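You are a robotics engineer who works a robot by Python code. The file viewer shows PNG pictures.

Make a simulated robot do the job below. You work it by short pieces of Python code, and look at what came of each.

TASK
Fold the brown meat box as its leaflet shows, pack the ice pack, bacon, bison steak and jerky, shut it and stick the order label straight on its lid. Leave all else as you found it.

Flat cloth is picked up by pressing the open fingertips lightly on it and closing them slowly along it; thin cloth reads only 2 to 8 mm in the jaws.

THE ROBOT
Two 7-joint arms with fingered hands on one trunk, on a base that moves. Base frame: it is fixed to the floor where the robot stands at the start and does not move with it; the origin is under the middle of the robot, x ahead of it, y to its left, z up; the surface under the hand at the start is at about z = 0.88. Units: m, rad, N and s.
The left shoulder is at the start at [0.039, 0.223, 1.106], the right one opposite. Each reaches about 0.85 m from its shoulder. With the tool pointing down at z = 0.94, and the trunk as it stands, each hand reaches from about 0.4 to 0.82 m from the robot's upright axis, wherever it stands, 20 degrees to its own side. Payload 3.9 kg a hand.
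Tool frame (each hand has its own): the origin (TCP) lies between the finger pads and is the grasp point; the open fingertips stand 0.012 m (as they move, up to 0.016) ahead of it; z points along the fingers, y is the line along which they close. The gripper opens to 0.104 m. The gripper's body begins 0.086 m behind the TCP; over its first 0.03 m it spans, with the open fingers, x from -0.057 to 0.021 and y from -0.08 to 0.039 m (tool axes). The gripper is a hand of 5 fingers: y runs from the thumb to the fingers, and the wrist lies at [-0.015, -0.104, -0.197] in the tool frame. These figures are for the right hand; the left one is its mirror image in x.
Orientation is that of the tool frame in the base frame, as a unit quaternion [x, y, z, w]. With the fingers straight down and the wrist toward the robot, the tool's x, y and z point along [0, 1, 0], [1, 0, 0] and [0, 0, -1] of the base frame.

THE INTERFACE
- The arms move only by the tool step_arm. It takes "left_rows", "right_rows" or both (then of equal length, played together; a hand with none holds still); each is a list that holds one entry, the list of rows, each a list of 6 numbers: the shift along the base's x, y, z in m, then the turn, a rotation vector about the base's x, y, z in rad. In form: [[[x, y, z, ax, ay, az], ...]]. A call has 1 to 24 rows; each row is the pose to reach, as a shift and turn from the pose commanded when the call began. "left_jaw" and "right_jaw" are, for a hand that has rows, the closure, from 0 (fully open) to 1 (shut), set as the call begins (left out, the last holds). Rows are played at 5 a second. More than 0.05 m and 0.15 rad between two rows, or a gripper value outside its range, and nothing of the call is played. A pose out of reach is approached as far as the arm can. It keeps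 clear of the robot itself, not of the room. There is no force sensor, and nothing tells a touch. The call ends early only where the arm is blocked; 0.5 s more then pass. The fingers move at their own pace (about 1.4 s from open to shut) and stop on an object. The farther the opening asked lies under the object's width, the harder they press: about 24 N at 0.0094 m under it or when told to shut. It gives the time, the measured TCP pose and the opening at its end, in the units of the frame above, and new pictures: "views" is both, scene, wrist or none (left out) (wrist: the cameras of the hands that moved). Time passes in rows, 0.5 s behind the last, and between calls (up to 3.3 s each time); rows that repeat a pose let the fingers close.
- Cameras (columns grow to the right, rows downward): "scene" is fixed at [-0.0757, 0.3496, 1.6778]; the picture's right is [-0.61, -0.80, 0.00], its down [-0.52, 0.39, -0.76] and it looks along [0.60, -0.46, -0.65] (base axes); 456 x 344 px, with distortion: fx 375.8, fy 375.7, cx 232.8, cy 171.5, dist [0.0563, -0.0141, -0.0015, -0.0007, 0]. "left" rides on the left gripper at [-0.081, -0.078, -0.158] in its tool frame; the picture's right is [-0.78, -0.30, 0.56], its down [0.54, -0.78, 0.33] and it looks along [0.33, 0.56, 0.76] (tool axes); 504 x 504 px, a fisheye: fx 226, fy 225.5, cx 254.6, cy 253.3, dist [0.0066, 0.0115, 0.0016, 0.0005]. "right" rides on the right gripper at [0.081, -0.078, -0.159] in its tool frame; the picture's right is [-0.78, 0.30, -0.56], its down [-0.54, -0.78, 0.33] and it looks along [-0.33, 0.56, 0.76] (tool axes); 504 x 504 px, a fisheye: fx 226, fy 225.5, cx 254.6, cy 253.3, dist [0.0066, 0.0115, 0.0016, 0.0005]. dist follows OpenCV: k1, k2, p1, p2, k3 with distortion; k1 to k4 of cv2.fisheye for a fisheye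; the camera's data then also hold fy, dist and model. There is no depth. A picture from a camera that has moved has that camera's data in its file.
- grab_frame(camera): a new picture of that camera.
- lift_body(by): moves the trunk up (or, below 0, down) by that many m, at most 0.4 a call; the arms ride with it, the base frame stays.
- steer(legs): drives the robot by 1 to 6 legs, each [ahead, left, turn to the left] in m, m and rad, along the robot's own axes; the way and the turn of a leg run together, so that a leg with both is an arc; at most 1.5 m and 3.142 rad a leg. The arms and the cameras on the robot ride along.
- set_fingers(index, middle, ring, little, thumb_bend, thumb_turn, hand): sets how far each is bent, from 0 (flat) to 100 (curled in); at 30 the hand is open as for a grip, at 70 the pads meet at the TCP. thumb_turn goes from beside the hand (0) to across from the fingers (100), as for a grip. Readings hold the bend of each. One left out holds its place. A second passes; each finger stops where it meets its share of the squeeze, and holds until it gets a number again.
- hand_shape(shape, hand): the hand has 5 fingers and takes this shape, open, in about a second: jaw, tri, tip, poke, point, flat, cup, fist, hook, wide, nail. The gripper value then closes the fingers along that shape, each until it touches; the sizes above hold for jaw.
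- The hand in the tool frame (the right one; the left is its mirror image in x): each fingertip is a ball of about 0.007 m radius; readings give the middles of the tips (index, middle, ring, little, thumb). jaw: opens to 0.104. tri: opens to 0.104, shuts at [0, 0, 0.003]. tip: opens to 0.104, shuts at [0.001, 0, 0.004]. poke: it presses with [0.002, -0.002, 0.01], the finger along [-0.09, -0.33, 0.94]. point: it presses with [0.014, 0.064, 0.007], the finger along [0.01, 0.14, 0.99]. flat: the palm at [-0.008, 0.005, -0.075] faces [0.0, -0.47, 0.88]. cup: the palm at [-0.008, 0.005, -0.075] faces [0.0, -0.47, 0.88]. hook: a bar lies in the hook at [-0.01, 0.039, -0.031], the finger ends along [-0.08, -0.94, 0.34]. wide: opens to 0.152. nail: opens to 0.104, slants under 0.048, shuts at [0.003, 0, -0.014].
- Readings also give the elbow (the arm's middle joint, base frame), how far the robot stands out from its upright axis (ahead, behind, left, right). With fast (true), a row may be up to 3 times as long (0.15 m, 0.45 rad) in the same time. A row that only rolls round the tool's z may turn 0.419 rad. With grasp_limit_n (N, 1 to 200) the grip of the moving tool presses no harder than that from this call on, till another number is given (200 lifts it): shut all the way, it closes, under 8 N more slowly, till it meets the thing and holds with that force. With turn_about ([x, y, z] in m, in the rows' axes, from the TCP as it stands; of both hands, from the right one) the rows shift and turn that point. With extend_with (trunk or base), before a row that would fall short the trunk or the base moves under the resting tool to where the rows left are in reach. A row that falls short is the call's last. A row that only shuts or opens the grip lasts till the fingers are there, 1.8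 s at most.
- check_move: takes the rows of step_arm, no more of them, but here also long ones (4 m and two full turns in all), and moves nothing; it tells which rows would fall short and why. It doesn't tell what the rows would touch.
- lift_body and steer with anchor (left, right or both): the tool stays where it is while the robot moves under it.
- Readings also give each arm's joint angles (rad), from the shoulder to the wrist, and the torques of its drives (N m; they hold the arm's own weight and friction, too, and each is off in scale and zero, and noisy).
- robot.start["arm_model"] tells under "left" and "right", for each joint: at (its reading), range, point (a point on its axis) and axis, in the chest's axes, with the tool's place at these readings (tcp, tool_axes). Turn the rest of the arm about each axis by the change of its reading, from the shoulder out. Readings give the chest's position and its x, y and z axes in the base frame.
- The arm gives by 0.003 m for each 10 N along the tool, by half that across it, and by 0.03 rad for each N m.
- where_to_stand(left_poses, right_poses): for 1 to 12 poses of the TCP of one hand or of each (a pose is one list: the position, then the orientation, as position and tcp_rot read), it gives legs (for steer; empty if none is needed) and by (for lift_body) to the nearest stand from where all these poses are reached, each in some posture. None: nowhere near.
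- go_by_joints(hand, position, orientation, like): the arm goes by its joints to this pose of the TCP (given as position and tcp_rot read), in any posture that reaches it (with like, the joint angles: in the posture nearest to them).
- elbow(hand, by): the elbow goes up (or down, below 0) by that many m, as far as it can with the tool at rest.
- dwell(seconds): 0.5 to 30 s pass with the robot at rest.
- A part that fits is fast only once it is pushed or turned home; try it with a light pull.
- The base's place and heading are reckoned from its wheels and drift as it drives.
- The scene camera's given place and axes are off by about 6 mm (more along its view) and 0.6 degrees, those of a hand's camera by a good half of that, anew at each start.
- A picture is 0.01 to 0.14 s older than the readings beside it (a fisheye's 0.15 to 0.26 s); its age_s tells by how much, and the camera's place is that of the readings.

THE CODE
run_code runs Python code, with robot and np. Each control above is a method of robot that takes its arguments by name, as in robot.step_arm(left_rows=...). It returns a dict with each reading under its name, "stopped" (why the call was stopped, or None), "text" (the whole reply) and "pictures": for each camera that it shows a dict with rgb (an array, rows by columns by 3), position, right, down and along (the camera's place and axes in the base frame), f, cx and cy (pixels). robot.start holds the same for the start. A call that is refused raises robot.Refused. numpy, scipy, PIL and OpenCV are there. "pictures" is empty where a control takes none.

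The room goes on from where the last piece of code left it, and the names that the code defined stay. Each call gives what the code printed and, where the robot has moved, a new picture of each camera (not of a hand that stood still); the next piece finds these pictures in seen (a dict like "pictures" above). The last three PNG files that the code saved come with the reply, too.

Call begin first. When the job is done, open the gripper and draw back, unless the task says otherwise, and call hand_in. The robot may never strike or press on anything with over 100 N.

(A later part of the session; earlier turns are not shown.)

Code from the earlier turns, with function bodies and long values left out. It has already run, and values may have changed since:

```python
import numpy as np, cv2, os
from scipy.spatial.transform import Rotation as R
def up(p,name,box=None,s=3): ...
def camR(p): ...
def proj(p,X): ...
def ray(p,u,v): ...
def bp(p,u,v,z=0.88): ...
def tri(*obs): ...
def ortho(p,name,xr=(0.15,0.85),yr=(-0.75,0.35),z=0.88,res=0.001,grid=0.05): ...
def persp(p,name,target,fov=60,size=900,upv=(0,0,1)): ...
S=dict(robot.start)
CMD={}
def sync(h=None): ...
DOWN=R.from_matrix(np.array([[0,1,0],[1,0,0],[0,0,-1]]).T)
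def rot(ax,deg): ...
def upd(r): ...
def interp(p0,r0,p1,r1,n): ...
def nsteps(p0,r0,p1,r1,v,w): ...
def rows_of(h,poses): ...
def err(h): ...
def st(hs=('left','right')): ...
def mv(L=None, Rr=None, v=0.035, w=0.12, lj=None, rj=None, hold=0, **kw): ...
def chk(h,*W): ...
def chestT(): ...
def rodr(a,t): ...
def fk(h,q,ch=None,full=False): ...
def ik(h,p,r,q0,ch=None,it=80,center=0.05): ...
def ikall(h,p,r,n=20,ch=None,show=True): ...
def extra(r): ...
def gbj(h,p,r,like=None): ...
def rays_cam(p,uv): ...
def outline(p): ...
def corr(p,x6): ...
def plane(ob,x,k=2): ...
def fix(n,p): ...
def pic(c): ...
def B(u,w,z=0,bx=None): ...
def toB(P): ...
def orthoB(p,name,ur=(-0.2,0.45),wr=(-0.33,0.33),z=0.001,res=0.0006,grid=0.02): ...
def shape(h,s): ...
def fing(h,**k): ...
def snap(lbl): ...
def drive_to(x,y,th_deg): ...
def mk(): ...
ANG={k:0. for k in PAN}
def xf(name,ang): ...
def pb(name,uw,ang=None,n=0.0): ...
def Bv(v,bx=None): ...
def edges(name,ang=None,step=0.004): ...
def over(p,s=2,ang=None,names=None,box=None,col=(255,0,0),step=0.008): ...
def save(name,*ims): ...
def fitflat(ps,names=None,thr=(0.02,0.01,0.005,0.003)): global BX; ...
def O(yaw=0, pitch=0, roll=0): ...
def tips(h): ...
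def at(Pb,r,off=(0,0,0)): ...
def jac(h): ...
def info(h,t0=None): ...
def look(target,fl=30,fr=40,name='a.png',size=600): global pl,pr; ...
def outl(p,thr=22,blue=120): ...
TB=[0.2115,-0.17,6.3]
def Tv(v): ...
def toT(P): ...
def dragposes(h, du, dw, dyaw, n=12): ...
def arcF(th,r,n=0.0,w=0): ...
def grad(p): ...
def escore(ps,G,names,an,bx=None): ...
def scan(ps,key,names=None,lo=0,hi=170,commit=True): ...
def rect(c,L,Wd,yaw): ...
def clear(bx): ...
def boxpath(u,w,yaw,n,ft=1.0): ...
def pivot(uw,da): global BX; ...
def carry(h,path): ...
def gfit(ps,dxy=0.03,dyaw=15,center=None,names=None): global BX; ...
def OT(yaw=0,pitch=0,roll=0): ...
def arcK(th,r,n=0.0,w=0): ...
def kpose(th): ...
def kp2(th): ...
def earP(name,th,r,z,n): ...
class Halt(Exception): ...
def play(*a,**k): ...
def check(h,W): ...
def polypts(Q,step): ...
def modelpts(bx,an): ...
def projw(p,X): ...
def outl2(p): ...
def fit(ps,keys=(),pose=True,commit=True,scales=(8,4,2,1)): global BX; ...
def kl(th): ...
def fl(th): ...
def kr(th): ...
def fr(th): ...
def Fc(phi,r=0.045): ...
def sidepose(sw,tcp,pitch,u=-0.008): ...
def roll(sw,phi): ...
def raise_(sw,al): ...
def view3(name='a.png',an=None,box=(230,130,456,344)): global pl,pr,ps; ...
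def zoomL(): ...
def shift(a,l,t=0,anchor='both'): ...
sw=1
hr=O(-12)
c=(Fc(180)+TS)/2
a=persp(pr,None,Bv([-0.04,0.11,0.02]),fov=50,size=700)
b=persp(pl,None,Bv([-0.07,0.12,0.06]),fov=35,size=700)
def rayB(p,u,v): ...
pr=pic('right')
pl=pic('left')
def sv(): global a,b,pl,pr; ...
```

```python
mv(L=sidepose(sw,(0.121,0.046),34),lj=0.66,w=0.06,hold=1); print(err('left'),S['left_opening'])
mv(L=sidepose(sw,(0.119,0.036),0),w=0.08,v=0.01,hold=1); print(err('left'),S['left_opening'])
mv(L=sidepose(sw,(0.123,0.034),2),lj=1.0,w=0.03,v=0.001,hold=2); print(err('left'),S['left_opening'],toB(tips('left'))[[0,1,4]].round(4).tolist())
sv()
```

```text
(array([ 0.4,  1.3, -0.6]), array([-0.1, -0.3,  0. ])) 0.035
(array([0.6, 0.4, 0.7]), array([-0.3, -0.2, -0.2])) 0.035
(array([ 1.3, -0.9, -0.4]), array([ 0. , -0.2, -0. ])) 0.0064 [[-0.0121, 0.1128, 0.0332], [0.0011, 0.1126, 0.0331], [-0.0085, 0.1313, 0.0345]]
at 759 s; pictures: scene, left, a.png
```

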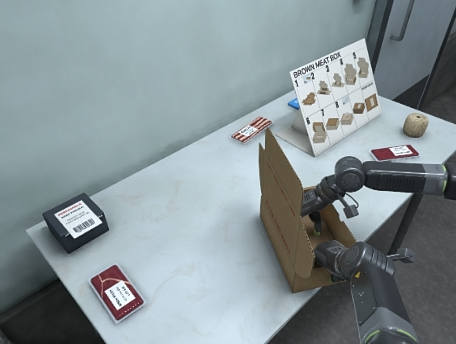

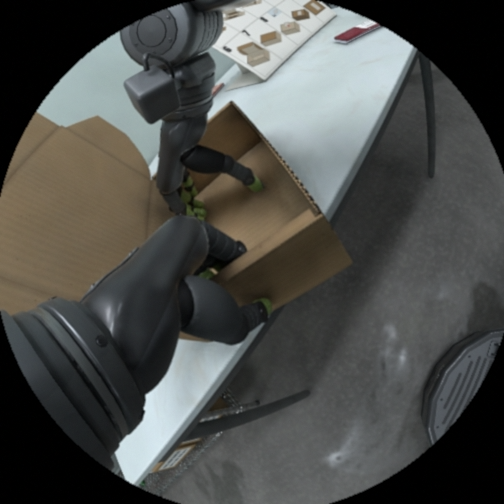

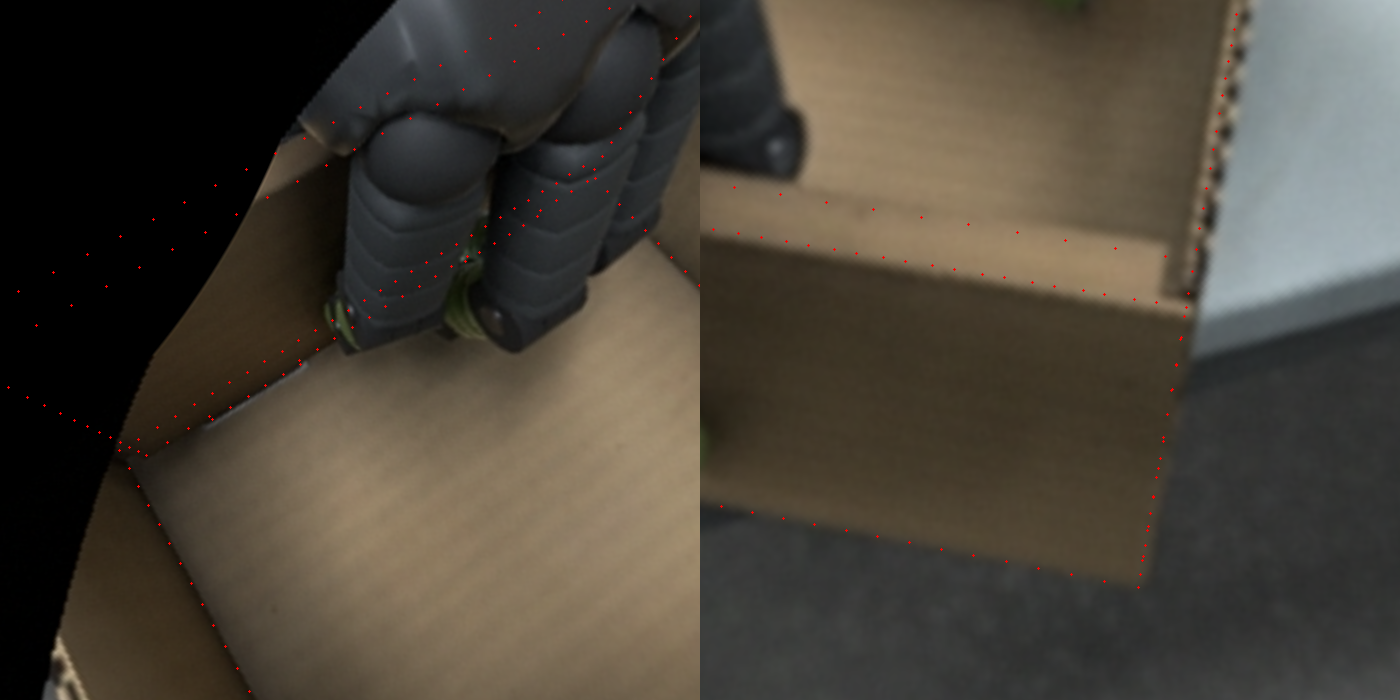

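```python
mv(L=sidepose(sw,(0.124,0.028),-12),w=0.04,v=0.002,hold=1); print(err('left'),S['left_opening'],toB(tips('left'))[[0,1,4]].round(4).tolist())
sv(); a0=over(a,1,{'Sl':90,'Ml':90,'Il':90},names=[],step=0.006)
mv(L=(None,None),lj=0.88,hold=1); print(S['left_opening'])
mv(L=(None,None),lj=0.72,hold=1); print(S['left_opening'])
sv(); save('a.png',a0,a['rgb'],b['rgb'])
```

```text
(array([ 1.4, -2.2,  4.2]), array([-0.3, -0.6,  0.1])) 0.0062 [[-0.0128, 0.1139, 0.03], [0.0005, 0.1124, 0.0312], [-0.0087, 0.133, 0.035]]
0.0136
0.0298
at 763 s; pictures: scene, left
```

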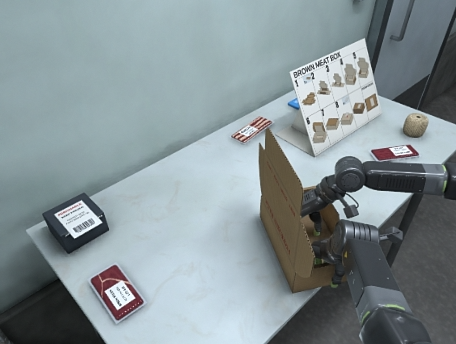

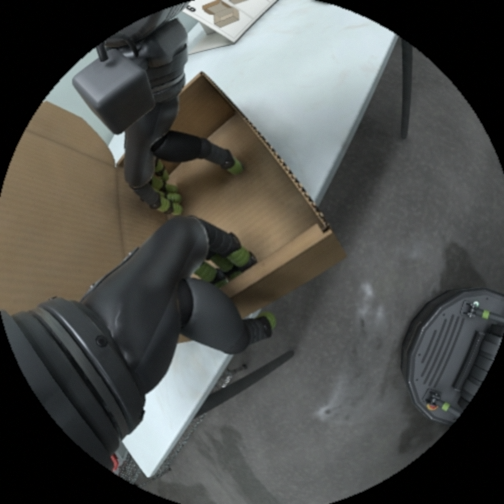

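View /workdir/runs/start0/a.png

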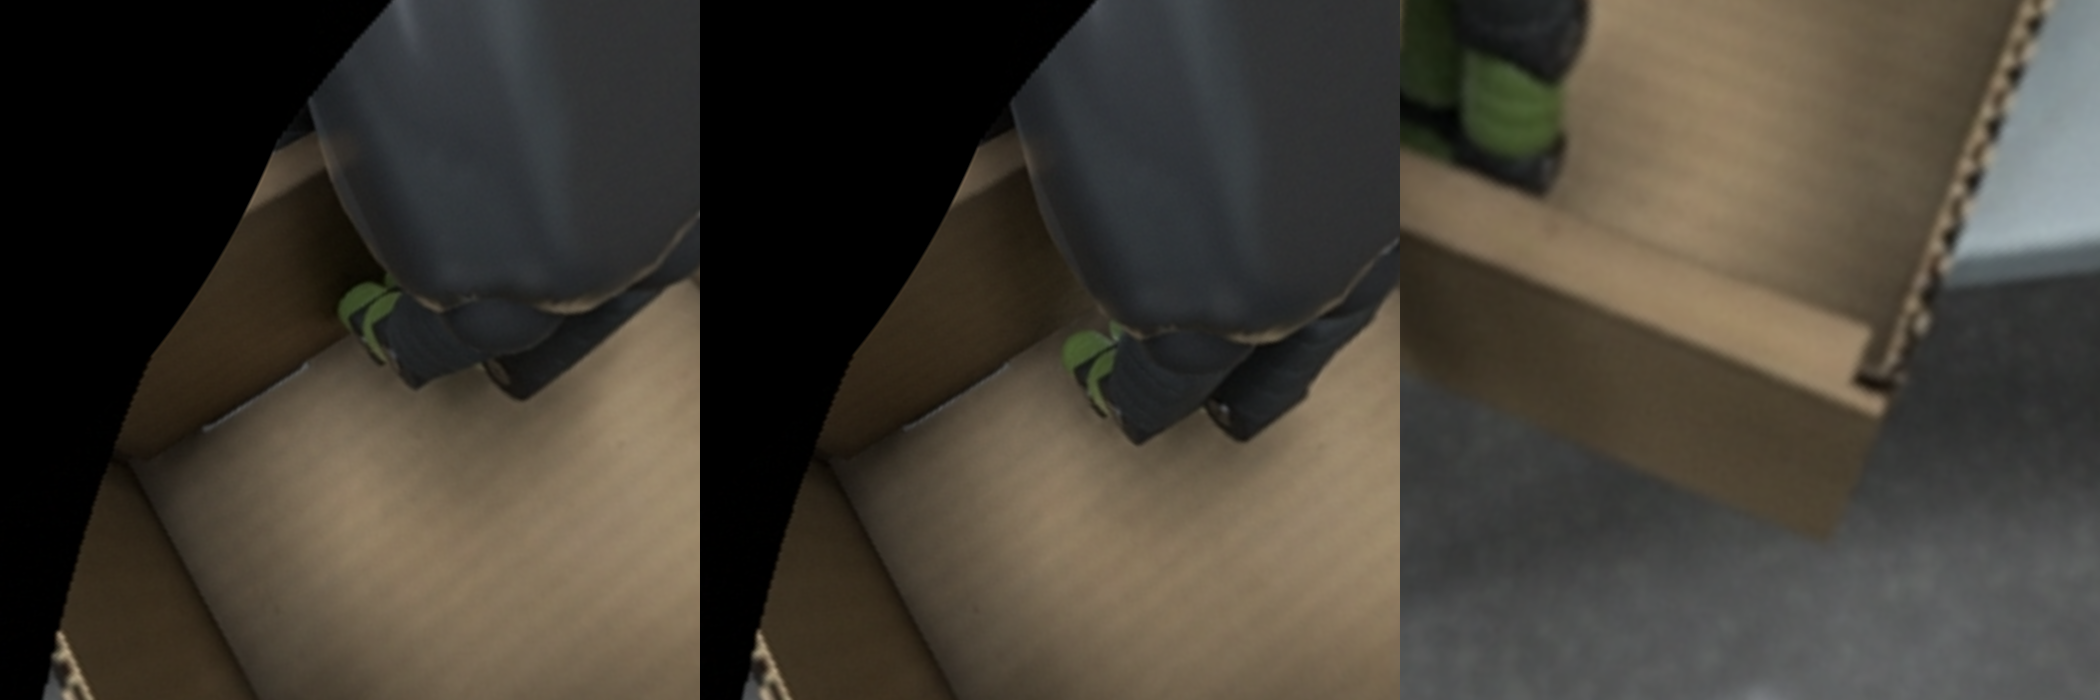

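```python
ANG.update({'Sl':90,'Ml':90,'Il':90,'Fl':90,'Kl':90})
mv(L=sidepose(sw,(0.124,0.04),0),lj=0.55,v=0.01)
mv(L=[sidepose(sw,(0.126,0.125),5),sidepose(sw,(0.20,0.15),15)],v=0.025)
mv(Rr=[at([0.004,-0.035,0.03],hr)],v=0.01)
mv(Rr=[at([-0.01,-0.035,0.125],hr)],v=0.025)
st()
pl=pic('left'); pr=pic('right'); ps=pic('scene')
fit([pl,pr],(),True)
view3('a.png')
```

```text
left [0.1318, -0.1231, 1.0279] err [ 2.4  0.6 -3. ] [ 0.1 -0.   0.4] open 0.0463 q [2.09, 0.5, -1.97, 1.94, 1.06, -0.66, 1.13] el [-0.1751, 0.1876, 1.2718]
right [0.3454, -0.2206, 1.0025] err [ 0.2 -2.1 -0.5] [-0.1  0.1  0.1] open 0.0842 q [1.7, 0.51, -1.52, 0.96, 1.72, -1.04, -0.24] el [0.0613, -0.5042, 1.1696]
fit [ 0.3173 -0.1965 66.6889] {} n 813 rms 0.55
at 769 s; pictures: scene, right, left, a.png
```

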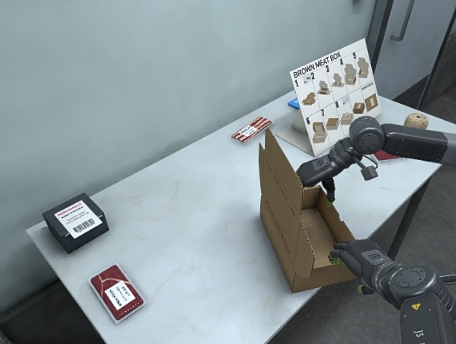

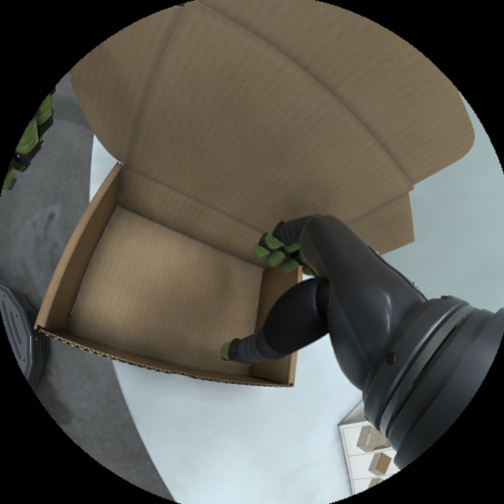

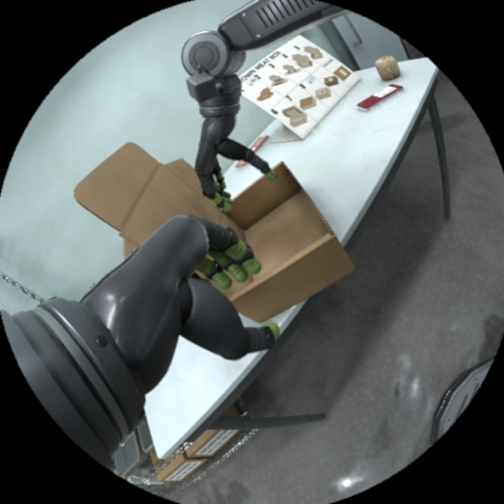

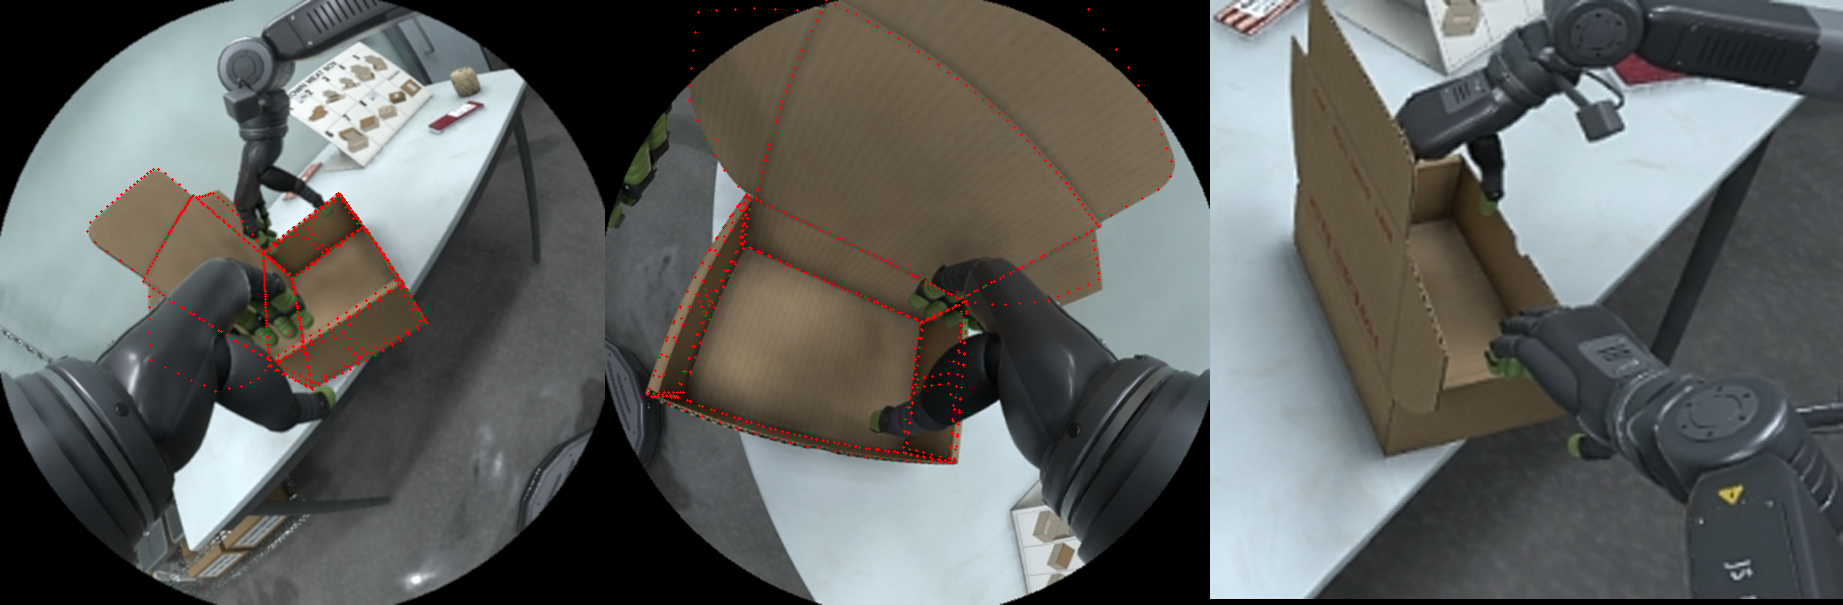

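```python
Lpark=(np.array([0.05,0.18,1.06]),rot('z',-5)*rot('y',-10)*DOWN)
check('left',[Lpark]); mv(L=Lpark,v=0.04)
g=at([-0.087,-0.02,0.055],O(-4))
pre=[at([-0.087,-0.02,0.125],O(-4)),g]
path=boxpath(0.19,0.03,-6,12,ft=0.8)
old=CMD['right']; CMD['right']=g; W=carry('right',path); CMD['right']=old
check('right',pre+W)
mv(Rr=pre[0],rj=0.5,v=0.03); mv(Rr=pre[1],v=0.02); mv(Rr=(None,None),rj=1.0,hold=3); st()
mv(Rr=W,v=0.015,w=0.06); st()
BX=path[-1]
pl=pic('left'); pr=pic('right'); ps=pic('scene')
view3('a.png')
```

```text
left [0.0498, 0.1792, 1.0577] err [-0.2 -0.8 -2.3] [0. 0. 0.] open 0.0463 q [2.35, 1.21, -2.15, 1.92, 1.55, -0.8, 0.37] el [-0.3797, 0.293, 1.2214]
right [0.3014, -0.2837, 0.9327] err [ 0.2  0.6 -0.3] [-0.1 -0.1  0. ] open 0.0007 q [1.56, 0.76, -1.5, 1.26, 1.74, -0.97, -0.38] el [0.0385, -0.5843, 1.1286]
left [0.0492, 0.1818, 1.0573] err [-0.8  1.8 -2.7] [ 0.  -0.2  0. ] open 0.0463 q [2.35, 1.21, -2.15, 1.92, 1.56, -0.8, 0.37] el [-0.379, 0.2958, 1.227]
right [0.3103, -0.14, 0.9334] err [ 0.1 -0.2  0.4] [-0.3  0.   0.1] open 0.0001 q [1.7, 0.24, -1.74, 1.1, 1.06, -1.27, 1.34] el [0.0653, -0.4163, 1.1621]
at 782 s; pictures: scene, right, left, a.png
```

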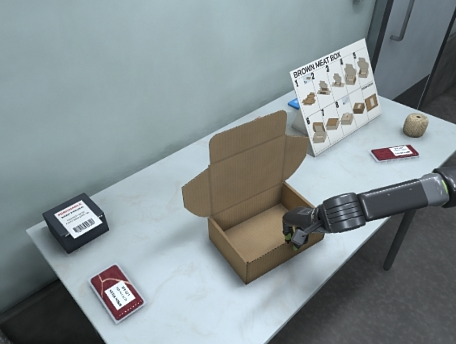

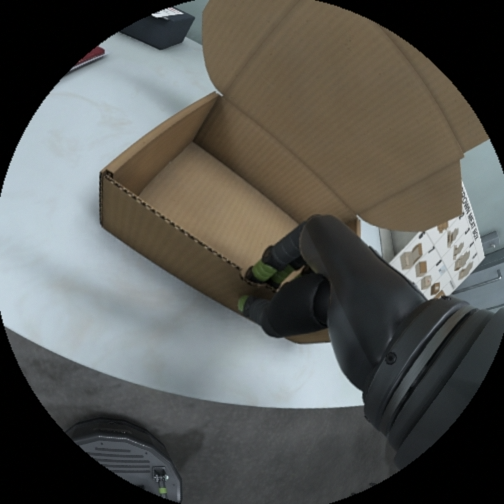

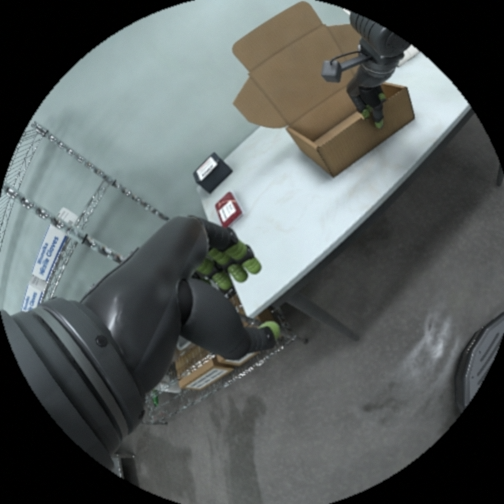

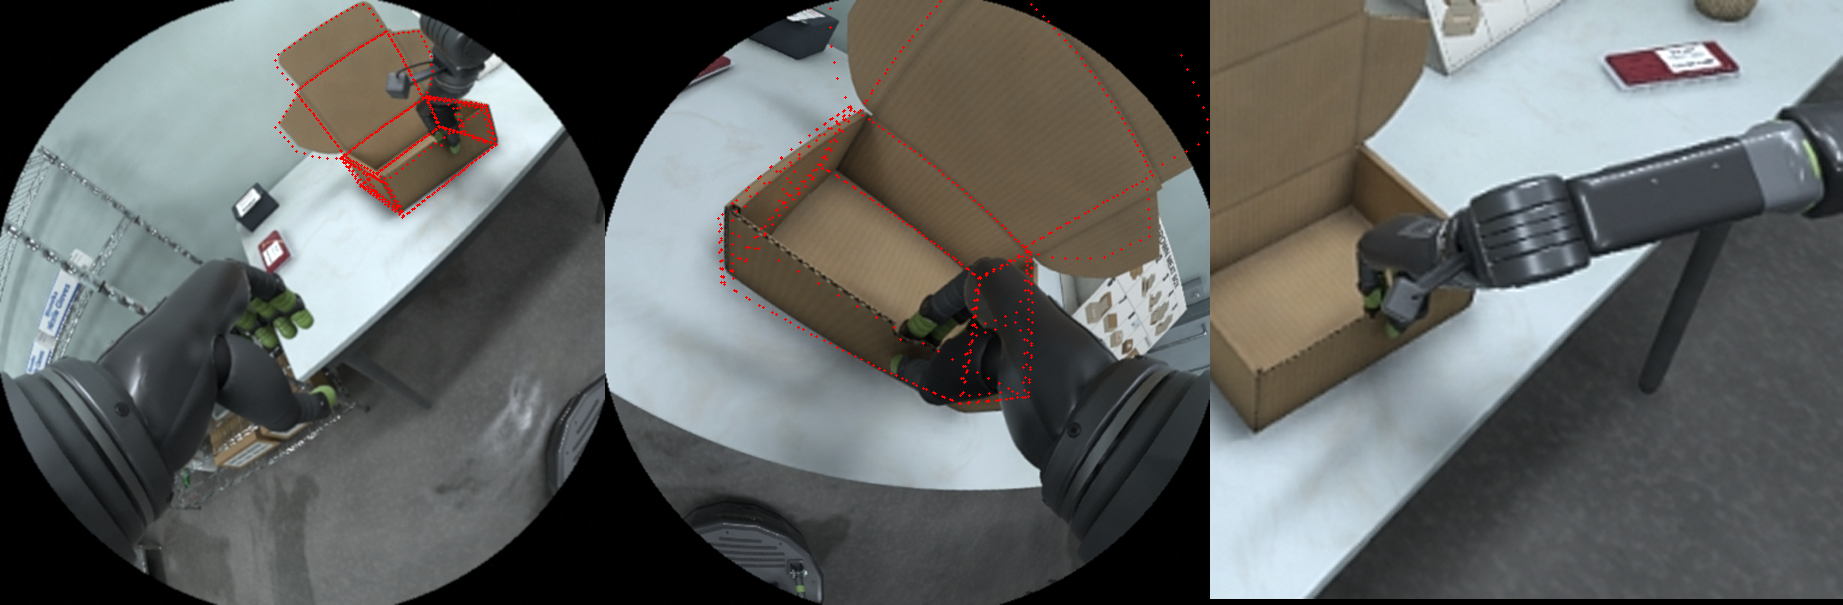

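```python
fit([pl,pr],(),True); print(toT([BX[0],BX[1],0.878]),BX[2]-TB[2])
path=boxpath(0.19,0.03,1.5,3); W=carry('right',path)
mv(Rr=W,v=0.01,w=0.04); BX=path[-1]
mv(Rr=(None,None),rj=0.6,hold=1)
p,r=CMD['right']; mv(Rr=(p+[0,0,0.09],r),v=0.025)
pl=pic('left'); pr=pic('right'); ps=pic('scene')
fit([pl,pr],(),True); print(toT([BX[0],BX[1],0.878]),BX[2]-TB[2])
view3('a.png',box=(160,100,386,314))
```

```text
fit [ 0.3973 -0.1243 -4.0254] {} n 766 rms 0.59
[0.18968414 0.0249888  0.        ] -10.325406724916716
fit [ 0.4032 -0.1281 -0.2862] {} n 726 rms 0.71
[0.19517999 0.02060042 0.        ] -6.5861957861439775
at 787 s; pictures: scene, right, a.png
```

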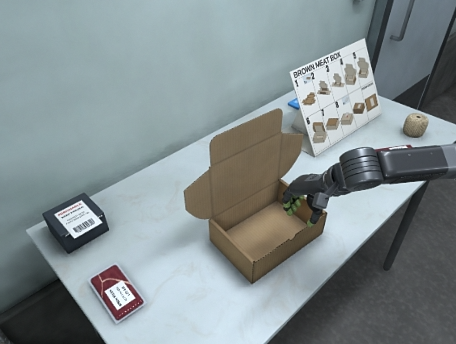

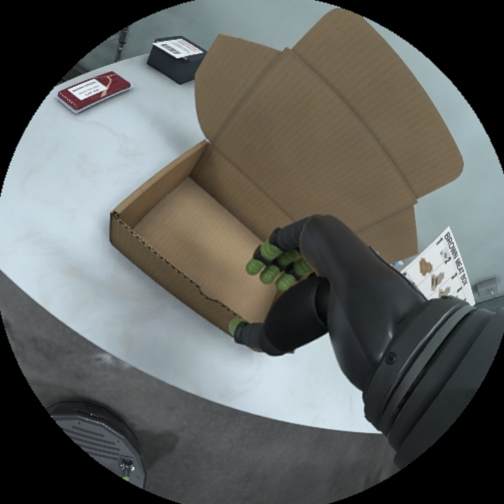

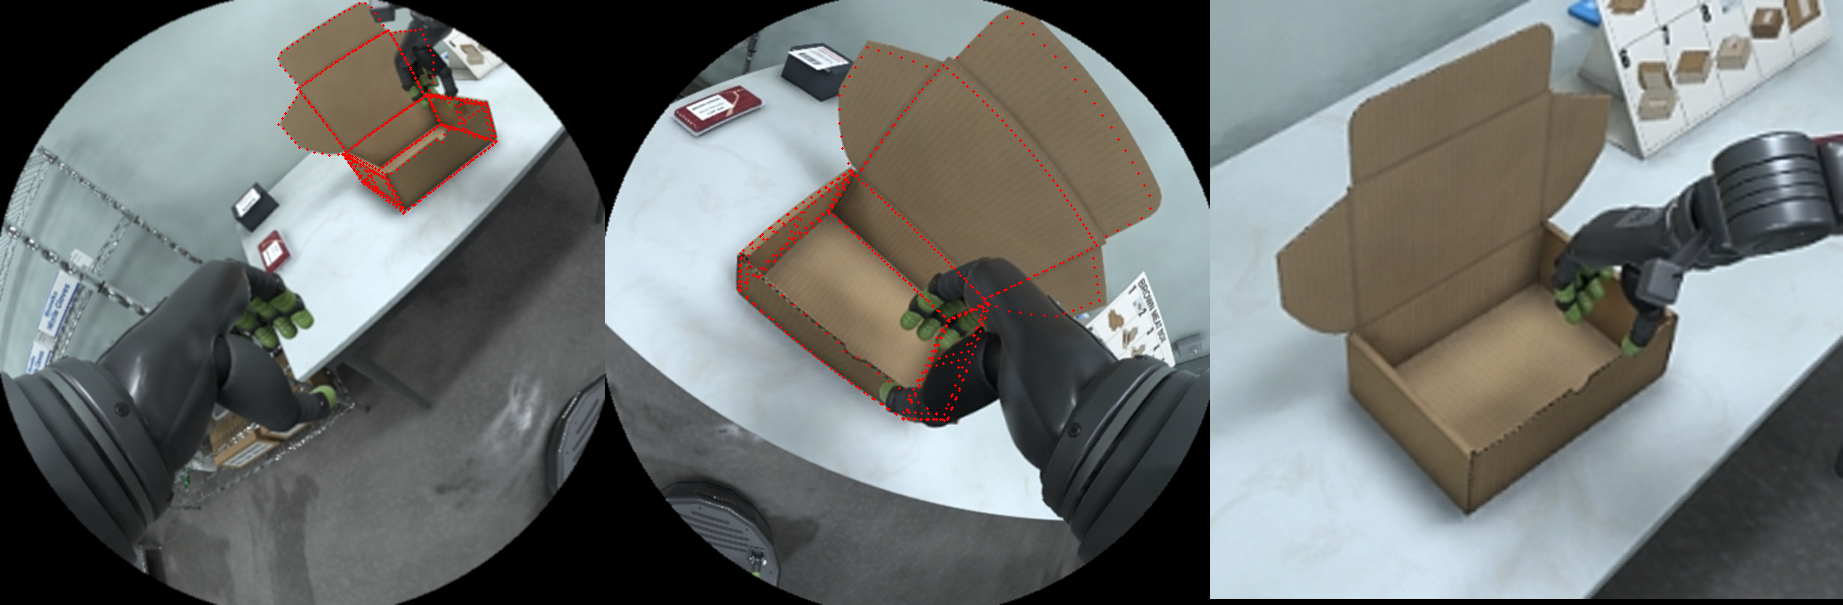

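```python
def RP(a,l,z,yaw=0,pitch=0,roll=0):
    x,y,t=S['robot x, y, heading']; q=R.from_euler('z',t)
    return (np.array([x,y,0])+q.apply([a,l,z]), q*rot('z',yaw)*rot('y',-pitch)*rot('x',roll)*DOWN)
def OW(yaw=0,pitch=0,roll=0): return rot('z',yaw)*rot('y',-pitch)*rot('x',roll)*DOWN
pL=RP(0.47,0.22,1.08,-20,25); pR=RP(0.47,-0.22,1.08,20,25)
check('left',[pL]); check('right',[pR])
mv(L=pL,Rr=pR,v=0.04,rj=0.3,lj=0.3); st()
drive_to(-0.17,-0.125,0)
st()
pl=pic('left'); pr=pic('right'); ps=pic('scene')
fit([pl,pr],(),True)
view3('a.png',box=(160,100,386,314))
```

```text
left [0.0377, 0.1007, 1.0788] err [ 2.3  0.9 -1.2] [ 0.2  0.  -0.1] open 0.0727 q [2.31, 1.27, -2.08, 2.28, 0.98, -0.75, 0.98] el [-0.3927, 0.2956, 1.2139]
right [0.1642, -0.3226, 1.082] err [ 1.7 -1.1  2. ] [-0.3 -0.2 -0.2] open 0.0714 q [1.87, 1.31, -1.58, 2.28, 1.01, -0.88, 0.88] el [-0.0763, -0.7218, 1.173]
None [] [-0.1755, -0.1303, 0.009]
left [0.2958, 0.0918, 1.0803] err [0. 0. 0.] [0. 0. 0.] open 0.0727 q [2.31, 1.27, -2.08, 2.28, 0.99, -0.75, 0.98] el [-0.0582, 0.3997, 1.2112]
right [0.2973, -0.348, 1.0814] err [0. 0. 0.] [0. 0. 0.] open 0.0714 q [1.87, 1.3, -1.58, 2.28, 1.01, -0.88, 0.88] el [-0.045, -0.6635, 1.173]
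fit [ 0.399  -0.1314  1.1943] {} n 1043 rms 0.5
at 792 s; pictures: scene, right, left, a.png
```

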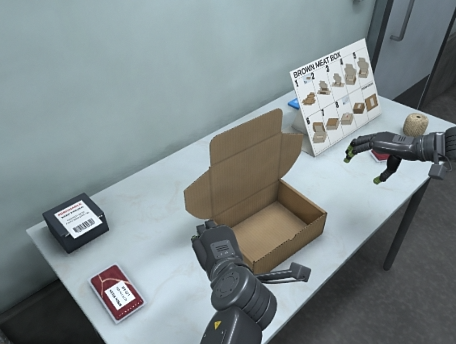

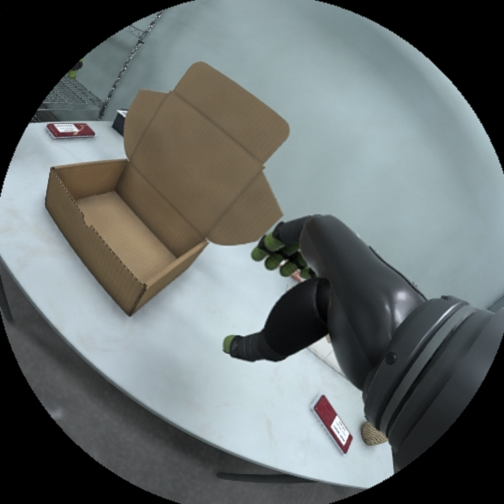

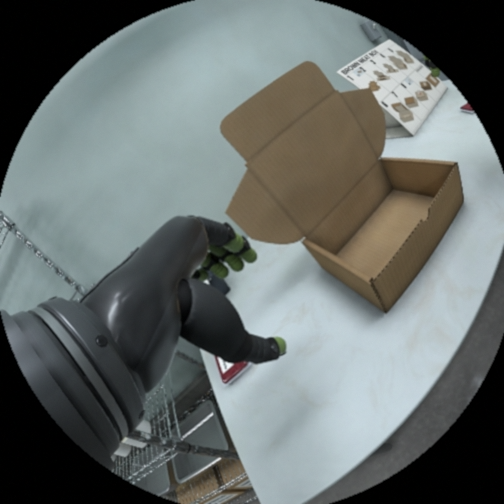

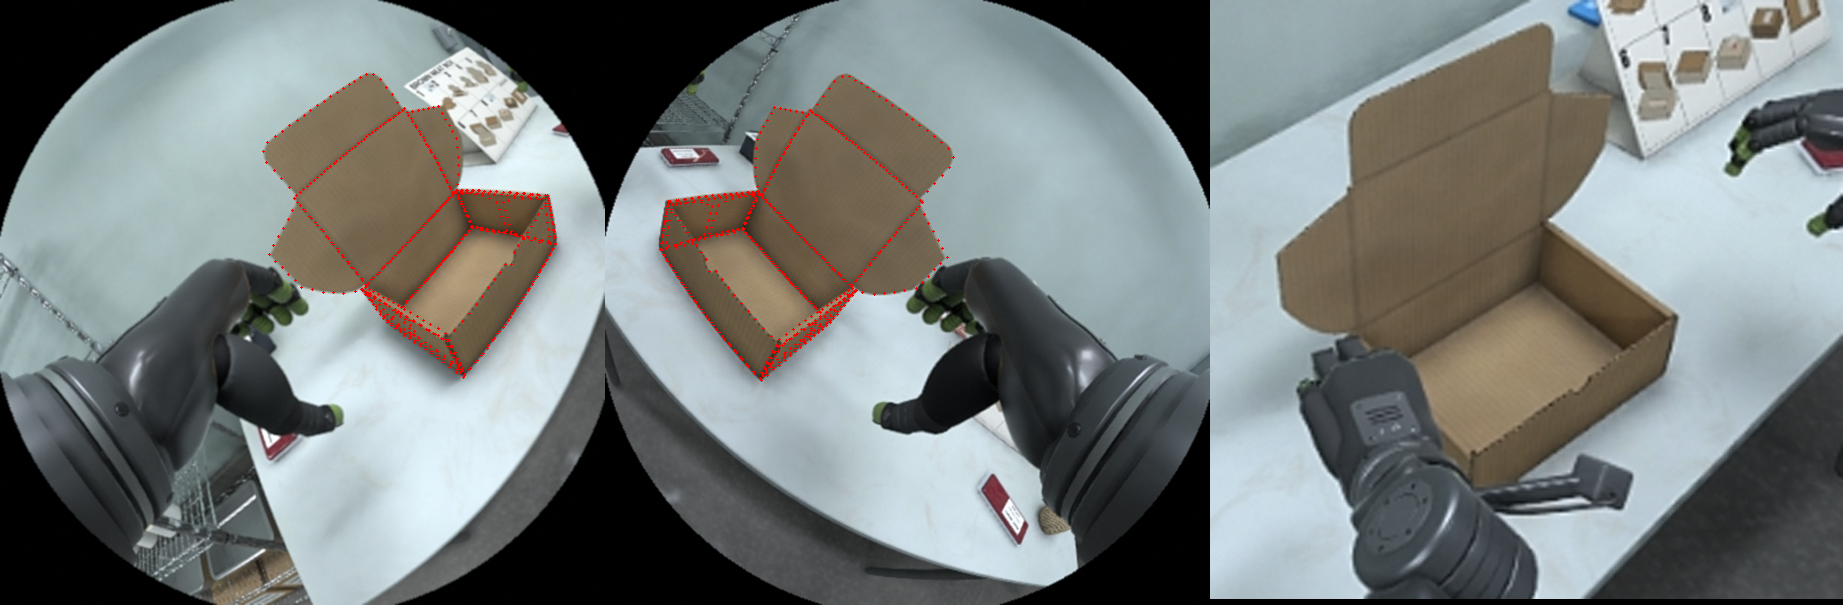

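```python
PALML=[0.012,0.022,-0.064]
for yw in (-90,-75,-60):
    W=[at([-0.005,0.123,0.13],O(yw,23),PALML),at([-0.005,0.123,0.068],O(yw,23),PALML)]
    try: check('left',W); print(yw,'ok'); break
    except Halt: pass
print(toB(W[0][0]),toB(W[1][0]))
shape('left','flat')
mv(L=W[0],v=0.03)
st(('left',)); print(toB(tips('left')).round(3))
view3('a.png',box=(160,100,386,314))
```

```text
-90 ok
[-0.017       0.11824431  0.0624916 ] [-0.017       0.11824431  0.0004916 ]
left [0.3815, -0.0131, 0.9384] err [ 2.   0.4 -2.1] [-0.1 -0.1 -0.1] open 0.0 q [1.47, 0.67, -1.5, 1.15, 2.49, -1.1, -1.38] el [0.1164, 0.2815, 1.1034]
[[-0.027  0.041  0.121]
 [-0.005  0.029  0.119]
 [ 0.017  0.038  0.121]
 [ 0.039  0.064  0.12 ]
 [-0.055  0.085  0.125]]
at 796 s; pictures: scene, left, a.png
```

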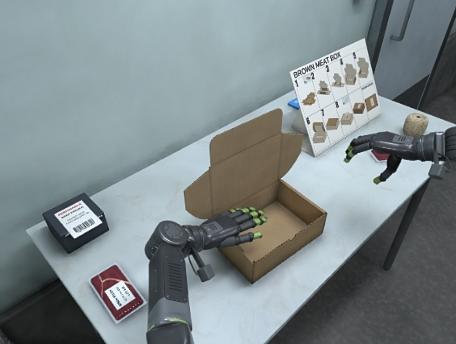

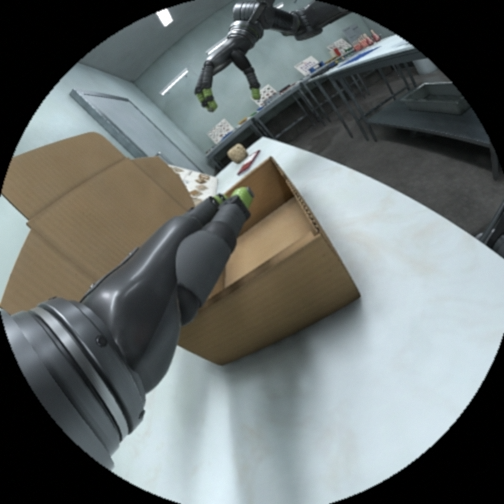

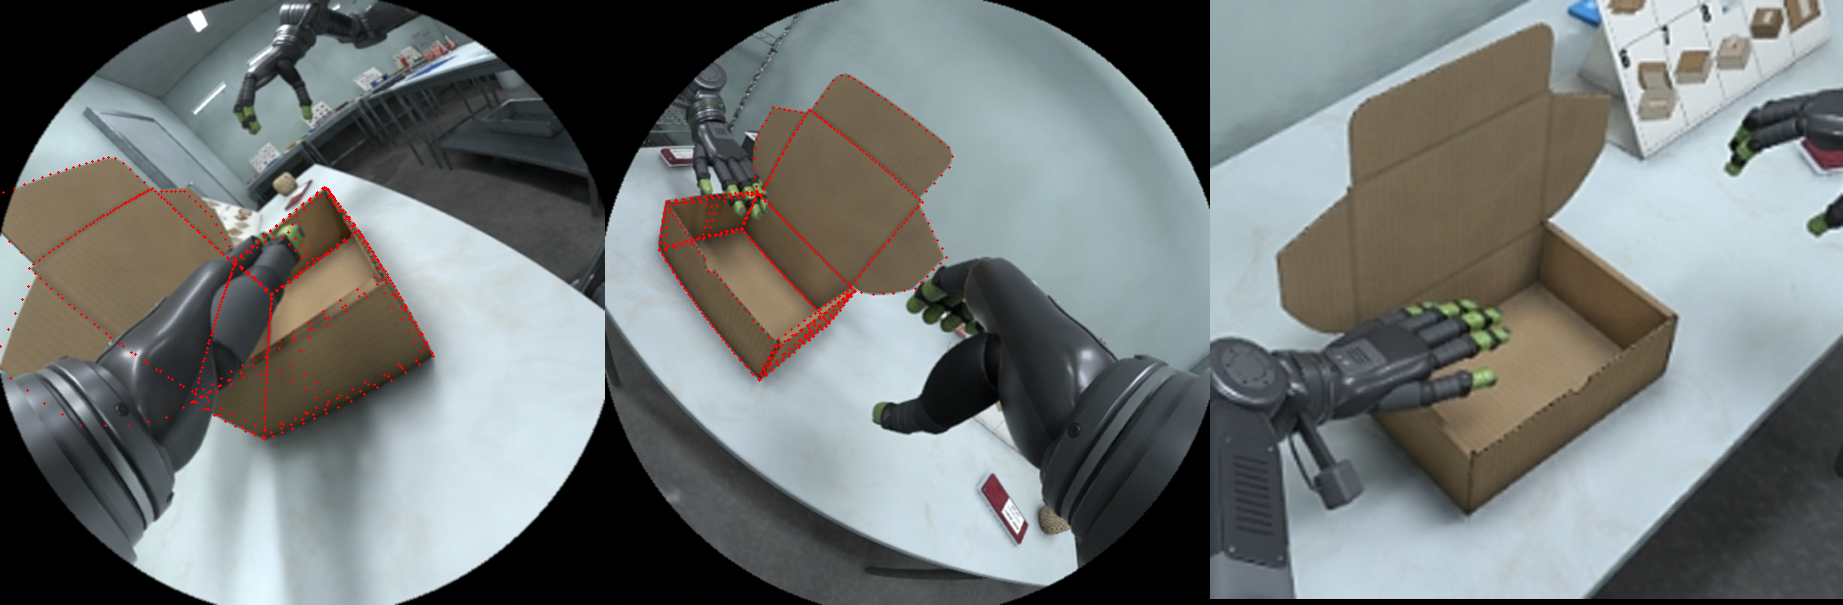

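```python
for z in (0.098,0.088,0.078,0.070):
    mv(L=at([-0.005,0.123,z],O(-90,23),PALML),v=0.008); e=err('left'); print(z,e)
    if e[0][2]>20: break
view3('b.png',box=(160,100,386,314))
mv(L=at([-0.005,0.123,0.15],O(-90,23),PALML),v=0.015)
mv(L=pL_now if False else RP(0.47,0.22,1.08,-20,25),v=0.04)
shape('left','jaw')
pl=pic('left'); pr=pic('right'); fit([pl,pr],(),True)
a=persp(pr,None,Bv([0,0.12,0.03]),fov=35,size=700); b=persp(pl,None,Bv([0,-0.12,0.03]),fov=35,size=700)
save('a.png',a['rgb'],b['rgb'])
```

```text
0.098 (array([ 1.7,  0.4, -2.3]), array([-0.1, -0.1, -0.1]))
0.088 (array([0.8, 0.4, 4.5]), array([-0.3,  0.1, -0. ]))
0.078 (array([ 0.4, -1. , 13.5]), array([-0.5,  0.2,  0. ]))
0.07 (array([-0.3, -1.7, 20.5]), array([-0.9,  0.5,  0.1]))
fit [ 0.4011 -0.1316  1.2764] {} n 1034 rms 0.46
at 805 s; pictures: scene, left, b.png, a.png
```

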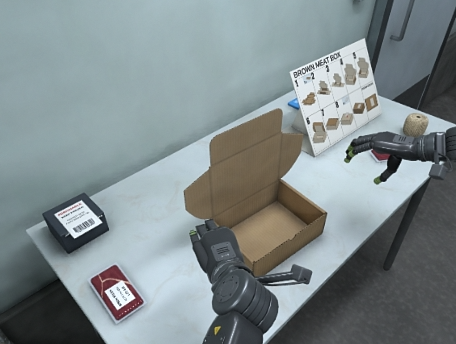

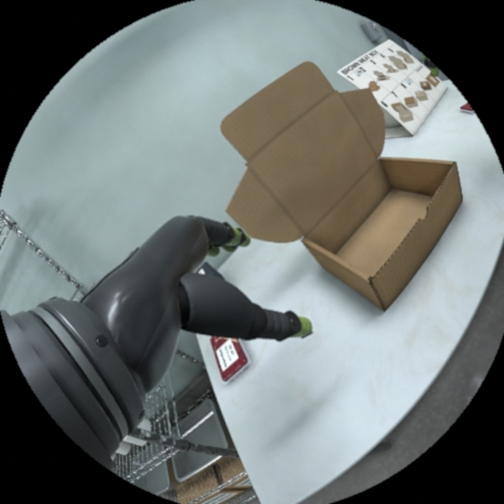

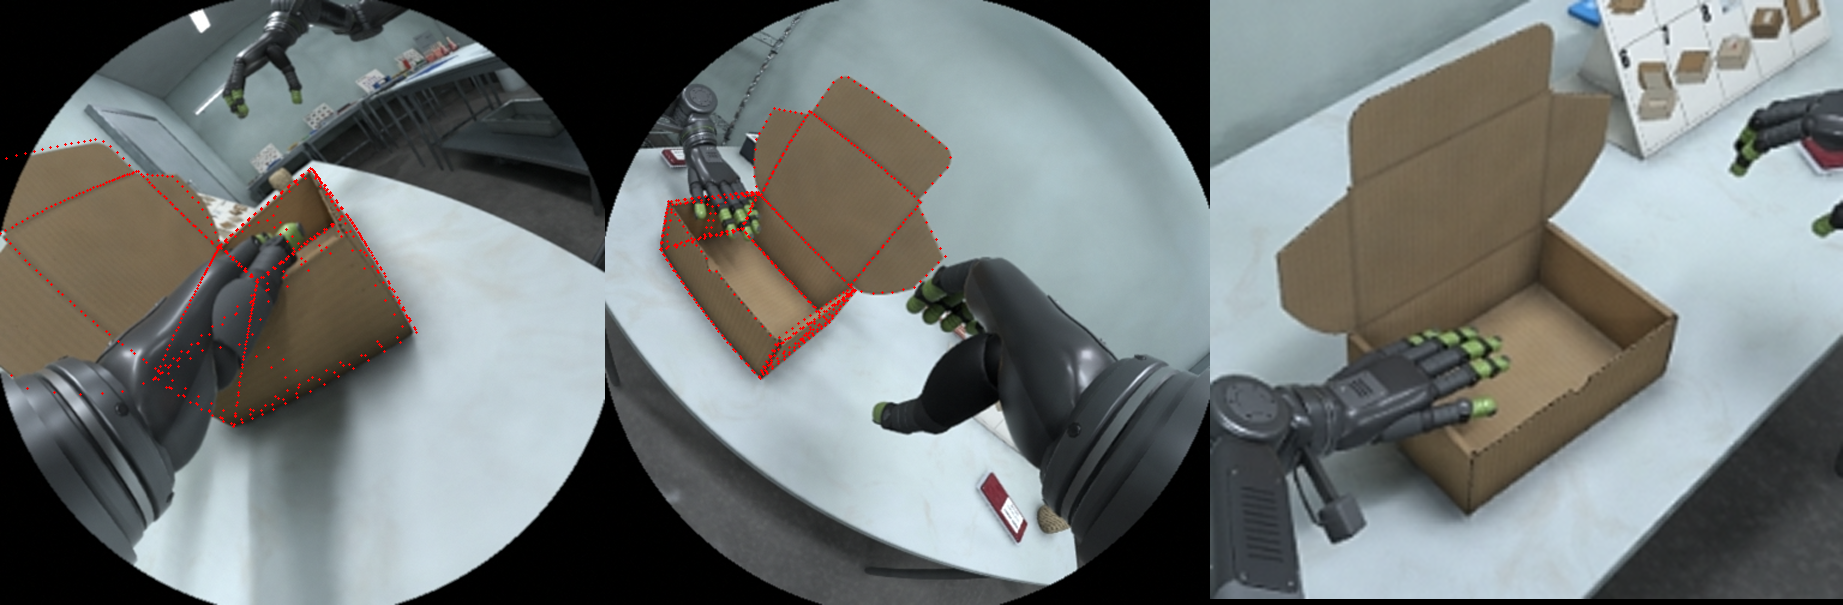

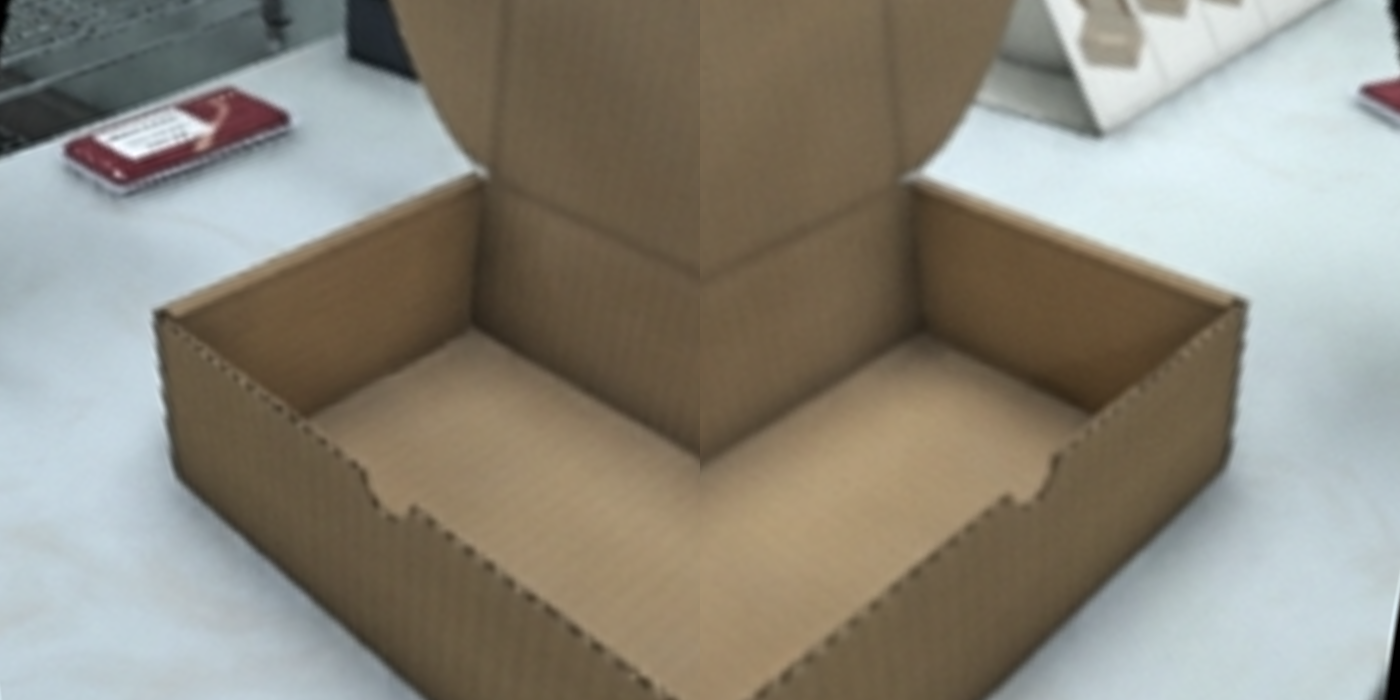

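```python
r=upd(robot.lift_body(by=0.10)); sync(); print(r['stopped'],S['chest position'])
c=Tv([-0.36,-0.50,0]); print(c)
drive_to(c[0],c[1],6.3)
pL=RP(0.62,0.22,1.26,-35,15); pR=RP(0.62,-0.22,1.26,-10,15)
check('left',[pL]); check('right',[pR])
mv(L=[RP(0.50,0.22,1.26,-25,20),pL],Rr=[RP(0.50,-0.22,1.26,10,20),pR],v=0.04); st()
pl=pic('left'); pr=pic('right'); ps=pic('scene')
save('a.png',up(pl['rgb'],1.7) if False else cv2.resize(pl['rgb'],None,fx=1.7,fy=1.7,interpolation=cv2.INTER_CUBIC),cv2.resize(pr['rgb'],None,fx=1.7,fy=1.7,interpolation=cv2.INTER_CUBIC))
```

```text
None [-0.2053, -0.1299, 1.25]
[-0.09145879 -0.70648483  0.878     ]
None [] [-0.0932, -0.6986, 0.132]
left [0.4926, -0.3979, 1.2586] err [ 0.1  1.  -1.4] [ 0.  -0.1  0.1] open 0.0966 q [1.58, 0.74, -1.0, 1.3, 1.48, -1.21, -0.09] el [0.1109, -0.2381, 1.2685]
right [0.5519, -0.8363, 1.2563] err [ 1.5 -1.2 -3.7] [ 0.3  0.  -0.1] open 0.0714 q [1.57, 0.62, -1.02, 1.52, 0.78, -1.56, 0.85] el [0.2444, -1.0581, 1.2663]
at 813 s; pictures: scene, right, left, a.png
```

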